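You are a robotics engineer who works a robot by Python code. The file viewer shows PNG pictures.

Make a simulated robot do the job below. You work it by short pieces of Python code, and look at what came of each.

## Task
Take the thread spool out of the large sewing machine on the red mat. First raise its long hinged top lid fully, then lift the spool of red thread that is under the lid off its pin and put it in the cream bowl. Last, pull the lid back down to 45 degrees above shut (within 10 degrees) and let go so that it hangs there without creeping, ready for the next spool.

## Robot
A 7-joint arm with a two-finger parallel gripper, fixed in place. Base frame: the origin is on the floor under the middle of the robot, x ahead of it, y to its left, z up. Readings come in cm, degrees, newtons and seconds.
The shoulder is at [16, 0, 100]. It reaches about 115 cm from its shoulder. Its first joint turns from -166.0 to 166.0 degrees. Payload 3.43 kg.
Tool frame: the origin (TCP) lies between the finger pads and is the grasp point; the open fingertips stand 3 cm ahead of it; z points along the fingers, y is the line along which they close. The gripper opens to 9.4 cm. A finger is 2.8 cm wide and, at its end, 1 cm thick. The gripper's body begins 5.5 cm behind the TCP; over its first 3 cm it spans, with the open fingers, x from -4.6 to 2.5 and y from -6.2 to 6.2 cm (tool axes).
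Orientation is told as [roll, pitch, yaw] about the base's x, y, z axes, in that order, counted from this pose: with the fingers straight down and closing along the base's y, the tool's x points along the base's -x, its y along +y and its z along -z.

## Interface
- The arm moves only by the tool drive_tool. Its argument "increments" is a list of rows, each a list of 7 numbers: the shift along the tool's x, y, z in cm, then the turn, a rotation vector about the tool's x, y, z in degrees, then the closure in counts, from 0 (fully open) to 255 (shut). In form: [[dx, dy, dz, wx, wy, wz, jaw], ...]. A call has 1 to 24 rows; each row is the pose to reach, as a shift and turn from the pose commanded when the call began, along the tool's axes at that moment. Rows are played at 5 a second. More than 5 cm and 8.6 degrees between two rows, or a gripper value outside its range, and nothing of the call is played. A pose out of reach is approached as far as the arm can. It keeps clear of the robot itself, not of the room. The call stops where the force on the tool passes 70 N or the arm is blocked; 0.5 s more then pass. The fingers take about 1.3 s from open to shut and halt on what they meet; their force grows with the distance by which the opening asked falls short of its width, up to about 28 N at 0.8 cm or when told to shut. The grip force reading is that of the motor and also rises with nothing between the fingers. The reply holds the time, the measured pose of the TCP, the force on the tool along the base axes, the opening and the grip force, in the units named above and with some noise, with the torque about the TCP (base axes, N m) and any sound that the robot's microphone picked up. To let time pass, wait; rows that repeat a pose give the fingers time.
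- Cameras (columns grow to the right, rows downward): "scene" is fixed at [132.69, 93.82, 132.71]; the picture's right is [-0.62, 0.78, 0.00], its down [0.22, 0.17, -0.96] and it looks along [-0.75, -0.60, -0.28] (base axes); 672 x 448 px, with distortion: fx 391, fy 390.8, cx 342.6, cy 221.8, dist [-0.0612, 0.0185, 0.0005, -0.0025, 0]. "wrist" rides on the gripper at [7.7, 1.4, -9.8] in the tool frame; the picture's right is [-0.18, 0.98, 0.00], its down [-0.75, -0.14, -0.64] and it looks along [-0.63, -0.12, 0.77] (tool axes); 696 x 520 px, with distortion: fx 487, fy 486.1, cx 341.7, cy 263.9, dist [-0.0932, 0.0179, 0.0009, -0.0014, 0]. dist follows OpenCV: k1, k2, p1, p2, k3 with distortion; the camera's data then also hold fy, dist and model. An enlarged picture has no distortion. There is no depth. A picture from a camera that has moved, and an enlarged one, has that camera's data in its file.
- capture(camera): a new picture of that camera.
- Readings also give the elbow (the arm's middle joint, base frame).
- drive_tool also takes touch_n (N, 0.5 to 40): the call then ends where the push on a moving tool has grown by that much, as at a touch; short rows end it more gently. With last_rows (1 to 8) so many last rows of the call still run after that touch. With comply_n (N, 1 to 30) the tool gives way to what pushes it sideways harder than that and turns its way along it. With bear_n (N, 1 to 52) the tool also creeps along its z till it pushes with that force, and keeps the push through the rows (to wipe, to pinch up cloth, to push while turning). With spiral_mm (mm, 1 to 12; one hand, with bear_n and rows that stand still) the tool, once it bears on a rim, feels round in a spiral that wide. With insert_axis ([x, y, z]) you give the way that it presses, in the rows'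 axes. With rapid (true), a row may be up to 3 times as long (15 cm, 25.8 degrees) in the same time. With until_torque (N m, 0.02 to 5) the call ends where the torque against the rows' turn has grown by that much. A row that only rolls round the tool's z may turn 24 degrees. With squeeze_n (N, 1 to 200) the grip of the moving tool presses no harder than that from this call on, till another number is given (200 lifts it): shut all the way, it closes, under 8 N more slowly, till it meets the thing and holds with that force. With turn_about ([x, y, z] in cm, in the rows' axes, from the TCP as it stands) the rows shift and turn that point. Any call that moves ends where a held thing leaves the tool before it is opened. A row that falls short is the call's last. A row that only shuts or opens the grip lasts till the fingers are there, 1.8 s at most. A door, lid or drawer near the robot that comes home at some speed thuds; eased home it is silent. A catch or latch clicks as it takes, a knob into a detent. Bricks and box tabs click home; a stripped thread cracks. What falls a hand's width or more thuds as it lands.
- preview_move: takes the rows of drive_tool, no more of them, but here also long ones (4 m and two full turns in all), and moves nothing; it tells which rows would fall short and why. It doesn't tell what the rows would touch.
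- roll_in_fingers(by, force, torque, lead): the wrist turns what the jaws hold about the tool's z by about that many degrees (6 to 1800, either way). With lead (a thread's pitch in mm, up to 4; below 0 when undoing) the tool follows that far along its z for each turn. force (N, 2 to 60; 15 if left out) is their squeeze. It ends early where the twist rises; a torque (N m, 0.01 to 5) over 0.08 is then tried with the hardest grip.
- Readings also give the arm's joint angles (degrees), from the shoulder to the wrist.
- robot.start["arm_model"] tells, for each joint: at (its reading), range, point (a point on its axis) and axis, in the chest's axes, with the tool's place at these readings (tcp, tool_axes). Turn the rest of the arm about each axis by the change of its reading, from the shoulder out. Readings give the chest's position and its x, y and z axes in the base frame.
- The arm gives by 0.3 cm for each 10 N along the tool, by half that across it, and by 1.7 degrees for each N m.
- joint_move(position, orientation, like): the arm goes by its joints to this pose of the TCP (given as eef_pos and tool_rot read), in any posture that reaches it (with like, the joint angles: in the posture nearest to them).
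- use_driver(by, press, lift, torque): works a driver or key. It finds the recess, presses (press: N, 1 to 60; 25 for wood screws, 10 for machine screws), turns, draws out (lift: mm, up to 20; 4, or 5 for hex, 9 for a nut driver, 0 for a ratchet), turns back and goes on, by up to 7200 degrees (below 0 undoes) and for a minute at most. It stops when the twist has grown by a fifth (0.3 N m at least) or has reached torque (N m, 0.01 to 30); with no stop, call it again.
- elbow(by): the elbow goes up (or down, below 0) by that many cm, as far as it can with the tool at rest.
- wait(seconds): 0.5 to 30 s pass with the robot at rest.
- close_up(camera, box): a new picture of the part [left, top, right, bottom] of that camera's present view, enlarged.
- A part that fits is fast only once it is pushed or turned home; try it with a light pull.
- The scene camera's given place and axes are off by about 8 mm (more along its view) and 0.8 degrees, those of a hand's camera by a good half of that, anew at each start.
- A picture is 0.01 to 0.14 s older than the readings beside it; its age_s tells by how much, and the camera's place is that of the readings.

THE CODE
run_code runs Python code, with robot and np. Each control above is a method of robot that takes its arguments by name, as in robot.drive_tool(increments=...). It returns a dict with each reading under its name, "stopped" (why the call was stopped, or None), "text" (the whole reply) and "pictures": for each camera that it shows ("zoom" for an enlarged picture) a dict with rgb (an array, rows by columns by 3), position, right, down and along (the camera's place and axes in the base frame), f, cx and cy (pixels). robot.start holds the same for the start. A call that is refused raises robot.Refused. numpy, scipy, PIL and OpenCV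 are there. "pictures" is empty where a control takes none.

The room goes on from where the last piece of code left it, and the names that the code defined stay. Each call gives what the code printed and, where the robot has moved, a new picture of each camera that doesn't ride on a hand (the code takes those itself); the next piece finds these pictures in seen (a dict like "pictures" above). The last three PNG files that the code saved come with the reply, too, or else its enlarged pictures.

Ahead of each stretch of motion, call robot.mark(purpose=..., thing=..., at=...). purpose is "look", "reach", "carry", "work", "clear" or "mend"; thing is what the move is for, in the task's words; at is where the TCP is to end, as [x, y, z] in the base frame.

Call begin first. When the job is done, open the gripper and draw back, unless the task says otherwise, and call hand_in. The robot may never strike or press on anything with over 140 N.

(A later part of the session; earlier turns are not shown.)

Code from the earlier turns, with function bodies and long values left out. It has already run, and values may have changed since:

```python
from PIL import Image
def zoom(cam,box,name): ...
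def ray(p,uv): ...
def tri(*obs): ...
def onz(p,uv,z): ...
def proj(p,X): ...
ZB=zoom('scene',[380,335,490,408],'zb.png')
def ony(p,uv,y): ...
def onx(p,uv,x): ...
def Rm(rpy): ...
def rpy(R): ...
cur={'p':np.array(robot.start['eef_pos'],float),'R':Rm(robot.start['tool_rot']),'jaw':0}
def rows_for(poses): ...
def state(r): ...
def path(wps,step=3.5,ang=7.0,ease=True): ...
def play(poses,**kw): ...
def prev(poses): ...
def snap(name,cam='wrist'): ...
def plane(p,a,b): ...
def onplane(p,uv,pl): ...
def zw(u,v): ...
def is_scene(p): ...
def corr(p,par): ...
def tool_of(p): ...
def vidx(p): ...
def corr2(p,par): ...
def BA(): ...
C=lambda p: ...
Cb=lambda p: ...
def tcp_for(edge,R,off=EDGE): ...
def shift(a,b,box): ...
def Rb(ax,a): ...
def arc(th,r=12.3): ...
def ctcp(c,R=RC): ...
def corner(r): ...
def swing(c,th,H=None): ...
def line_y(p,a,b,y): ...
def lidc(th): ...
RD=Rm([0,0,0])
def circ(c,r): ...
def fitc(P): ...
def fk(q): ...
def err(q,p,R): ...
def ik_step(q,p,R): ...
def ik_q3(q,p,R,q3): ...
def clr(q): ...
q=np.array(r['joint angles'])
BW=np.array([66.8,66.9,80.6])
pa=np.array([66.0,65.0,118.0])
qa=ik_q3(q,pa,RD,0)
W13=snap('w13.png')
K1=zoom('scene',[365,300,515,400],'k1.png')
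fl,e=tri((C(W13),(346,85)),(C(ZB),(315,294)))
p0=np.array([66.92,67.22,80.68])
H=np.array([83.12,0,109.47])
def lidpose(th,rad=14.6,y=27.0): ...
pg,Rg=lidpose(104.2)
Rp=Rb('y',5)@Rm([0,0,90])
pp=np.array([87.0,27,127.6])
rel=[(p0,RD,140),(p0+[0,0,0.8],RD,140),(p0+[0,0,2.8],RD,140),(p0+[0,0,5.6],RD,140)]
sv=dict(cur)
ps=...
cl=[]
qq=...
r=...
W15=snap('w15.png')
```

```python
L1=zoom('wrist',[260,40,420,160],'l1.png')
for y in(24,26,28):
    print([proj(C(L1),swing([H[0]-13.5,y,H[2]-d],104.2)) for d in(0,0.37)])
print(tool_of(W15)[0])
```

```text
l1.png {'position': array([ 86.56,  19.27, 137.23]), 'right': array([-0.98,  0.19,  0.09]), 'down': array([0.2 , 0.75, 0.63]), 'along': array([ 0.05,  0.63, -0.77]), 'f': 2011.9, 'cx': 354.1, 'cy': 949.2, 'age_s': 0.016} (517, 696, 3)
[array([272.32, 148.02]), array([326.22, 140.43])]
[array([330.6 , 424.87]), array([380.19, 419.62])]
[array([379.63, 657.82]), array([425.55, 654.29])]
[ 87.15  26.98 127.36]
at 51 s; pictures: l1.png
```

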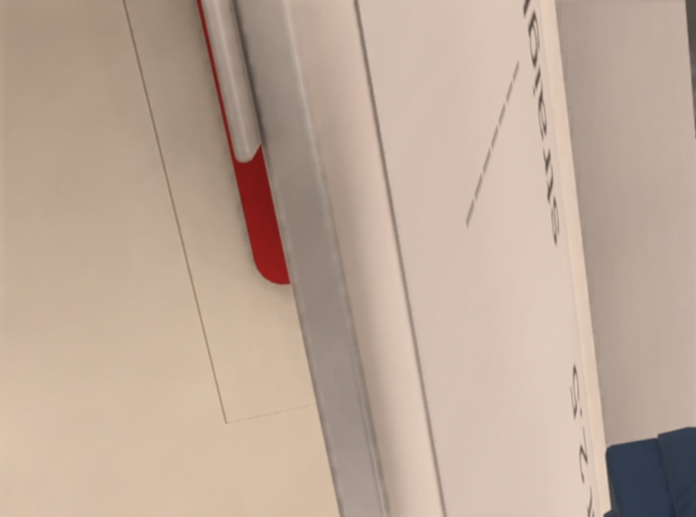

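```python
pg,Rg=lidpose(104.2)
robot.mark(purpose='reach',thing='long hinged top lid',at=list(map(float,pg)))
ps=path([(pg,Rg,185)],step=1.5,ang=3.5)+[(pg,Rg,255)]
r=play(ps,squeeze_n=12)
W16=snap('w16.png')
```

```text
t 54.5 p [ 86.5   26.99 123.67] rot [14.8  0.  90.1] F [-1.2  0.9  2.6] M [-0.08  0.21 -0.03] gap 0.38 grip 11.5 
 q [-13.3  43.6  17.6  39.4  -5.7 111.5 -63.8] elbow [51.96, 10.09, 133.13] stopped None
at 55 s; pictures: scene, w16.png
```

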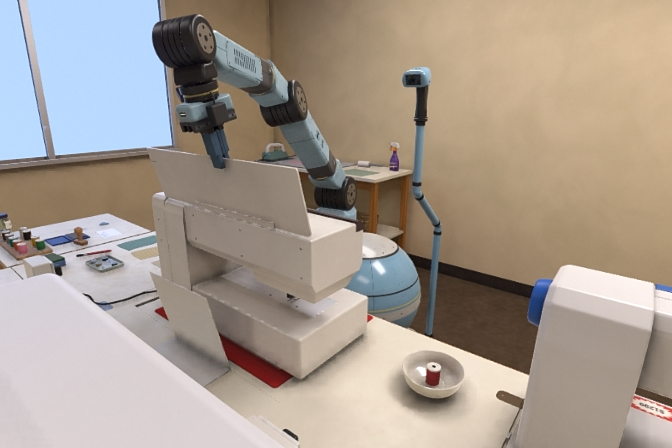

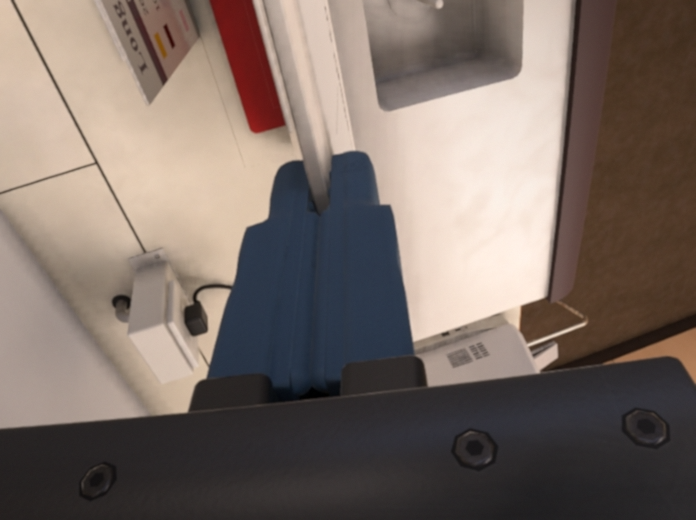

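```python
n=18;w=np.ones(n);w[0]=w[-1]=0.25;w[1]=w[-2]=0.55;w[2]=w[-3]=0.85
ths=104.2+(45.3-104.2)*np.cumsum(w)/w.sum()
ps=[(*lidpose(t),255) for t in ths]
robot.mark(purpose='work',thing='long hinged top lid',at=list(map(float,ps[-1][0])))
r=play(ps)
W17=snap('w17.png')
M1=zoom('scene',[275,170,385,243],'m1.png')
for t in(40,45,50): print(t,proj(C(M1),swing([69.68,48.3,109.46],t)))
```

```text
t 58.4 p [ 72.73  26.93 119.56] rot [-44.7  -0.1  90.2] F [-2.3 -1.4  1.8] M [ 0.03 -0.01 -0.05] gap 0.38 grip 11.3 
 q [-21.    4.7  12.2 110.6 -45.8  33.5 -25.1] elbow [23.37, 3.84, 149.35] stopped None
m1.png {'position': array([132.69,  93.82, 132.71]), 'right': array([-0.62,  0.78,  0.  ]), 'down': array([ 0.22,  0.17, -0.96]), 'along': array([-0.75, -0.6 , -0.28]), 'f': 2384.4, 'cx': 412.6, 'cy': 317.7, 'age_s': 0.018} (448, 672, 3)
40 [437.33  82.19]
45 [422.39  58.95]
50 [405.68  37.78]
at 58 s; pictures: scene, w17.png, m1.png
```

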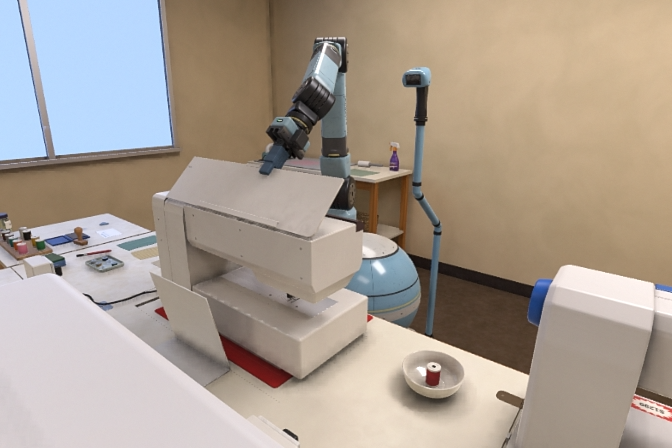

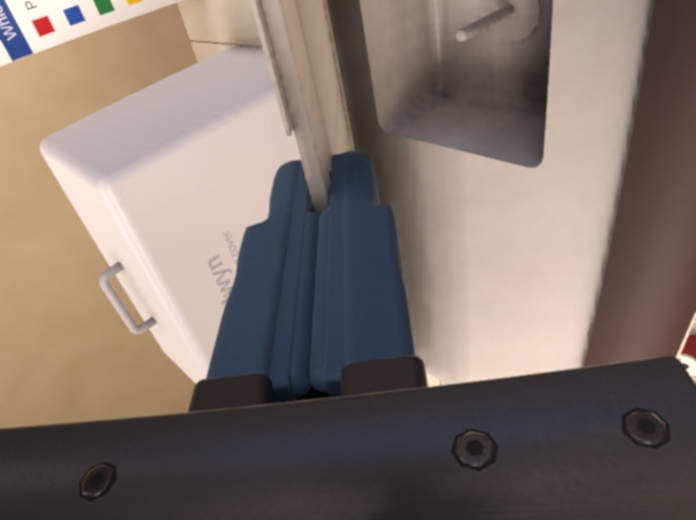

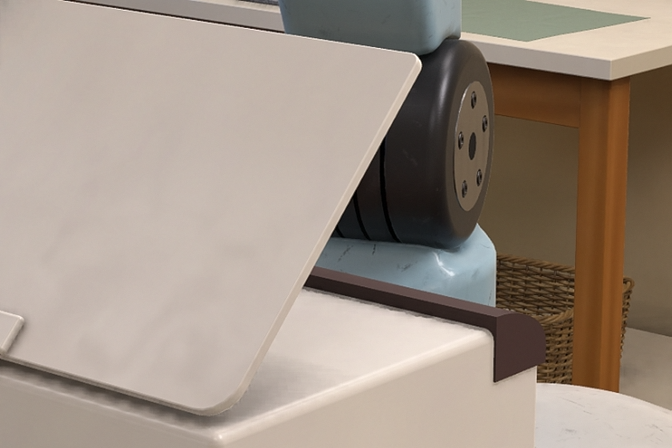

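```python
pe,Re=lidpose(45.3,rad=28)
robot.mark(purpose='clear',thing='long hinged top lid',at=list(map(float,pe)))
r=play([(cur['p'],cur['R'],175)])
M2=robot.close_up(camera='scene',box=[275,170,385,243])['pictures']['zoom']
s=shift(M1,M2,(385,48,430,100));print('shift on release',s)
if np.linalg.norm(s)<12:
    r=play(path([(pe,Re,0)],step=2.6))
    M3=robot.close_up(camera='scene',box=[275,170,385,243])['pictures']['zoom']
    Image.fromarray(M3['rgb']).save('m3.png')
    r=robot.wait(seconds=4);state(r)
    M4=zoom('scene',[275,170,385,243],'m4.png')
    print('creep px',shift(M3,M4,(385,48,430,100)),shift(M3,M4,(100,0,260,36)))
```

```text
t 59.2 p [ 72.74  27.01 119.59] rot [-44.6  -0.2  90.1] F [-0.2 -0.4 -0.2] M [-0.01 -0.01  0.02] gap 2.99 grip 0.0 
 q [-21.    4.8  12.2 110.6 -45.7  33.5 -25.2] elbow [23.44, 3.94, 149.57] stopped None
shift on release [0.06 0.06]
t 61.1 p [ 63.11  26.97 129.02] rot [-44.8  -0.4  90.1] F [ 1.  -1.  -0.4] M [0.02 0.03 0.  ] gap 9.38 grip 0.0 
 q [-23.1  -7.1  14.5 110.3 -35.1  44.4 -33.4] elbow [13.46, 0.15, 149.95] stopped None
t 65.1 p [ 63.15  26.97 128.97] rot [-44.7  -0.3  90.1] F [-0.7 -1.1  0.7] M [0.01 0.01 0.01] gap 9.38 grip 0.0 
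 q [-23.1  -7.   14.5 110.3 -35.2  44.4 -33.4] elbow [13.74, 0.23, 149.97] stopped None
m4.png {'position': array([132.69,  93.82, 132.71]), 'right': array([-0.62,  0.78,  0.  ]), 'down': array([ 0.22,  0.17, -0.96]), 'along': array([-0.75, -0.6 , -0.28]), 'f': 2384.4, 'cx': 412.6, 'cy': 317.7, 'age_s': 0.04} (448, 672, 3)
creep px [0.   0.01] [-0.03 -0.  ]
at 65 s; pictures: scene, m3.png, m4.png
```

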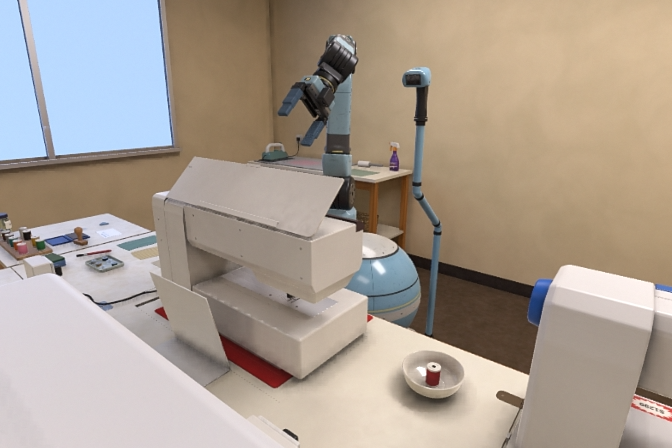

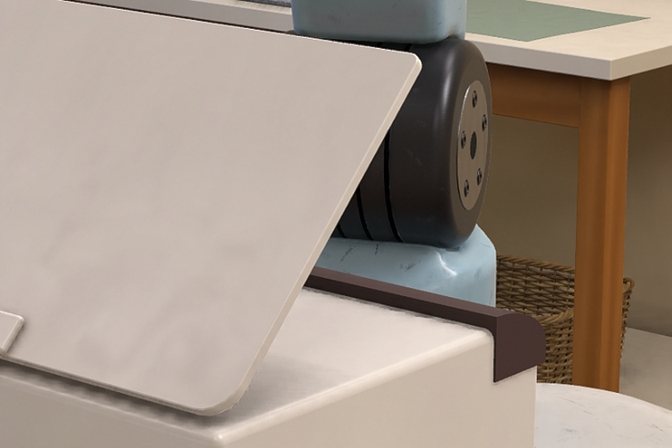

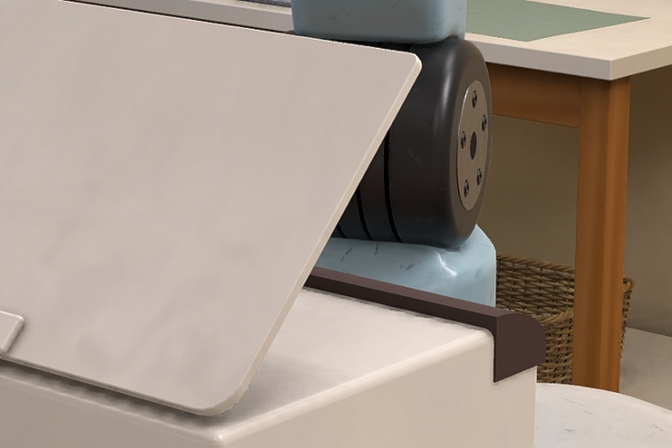

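Request:
hand_in()

```text
Handed in.
```

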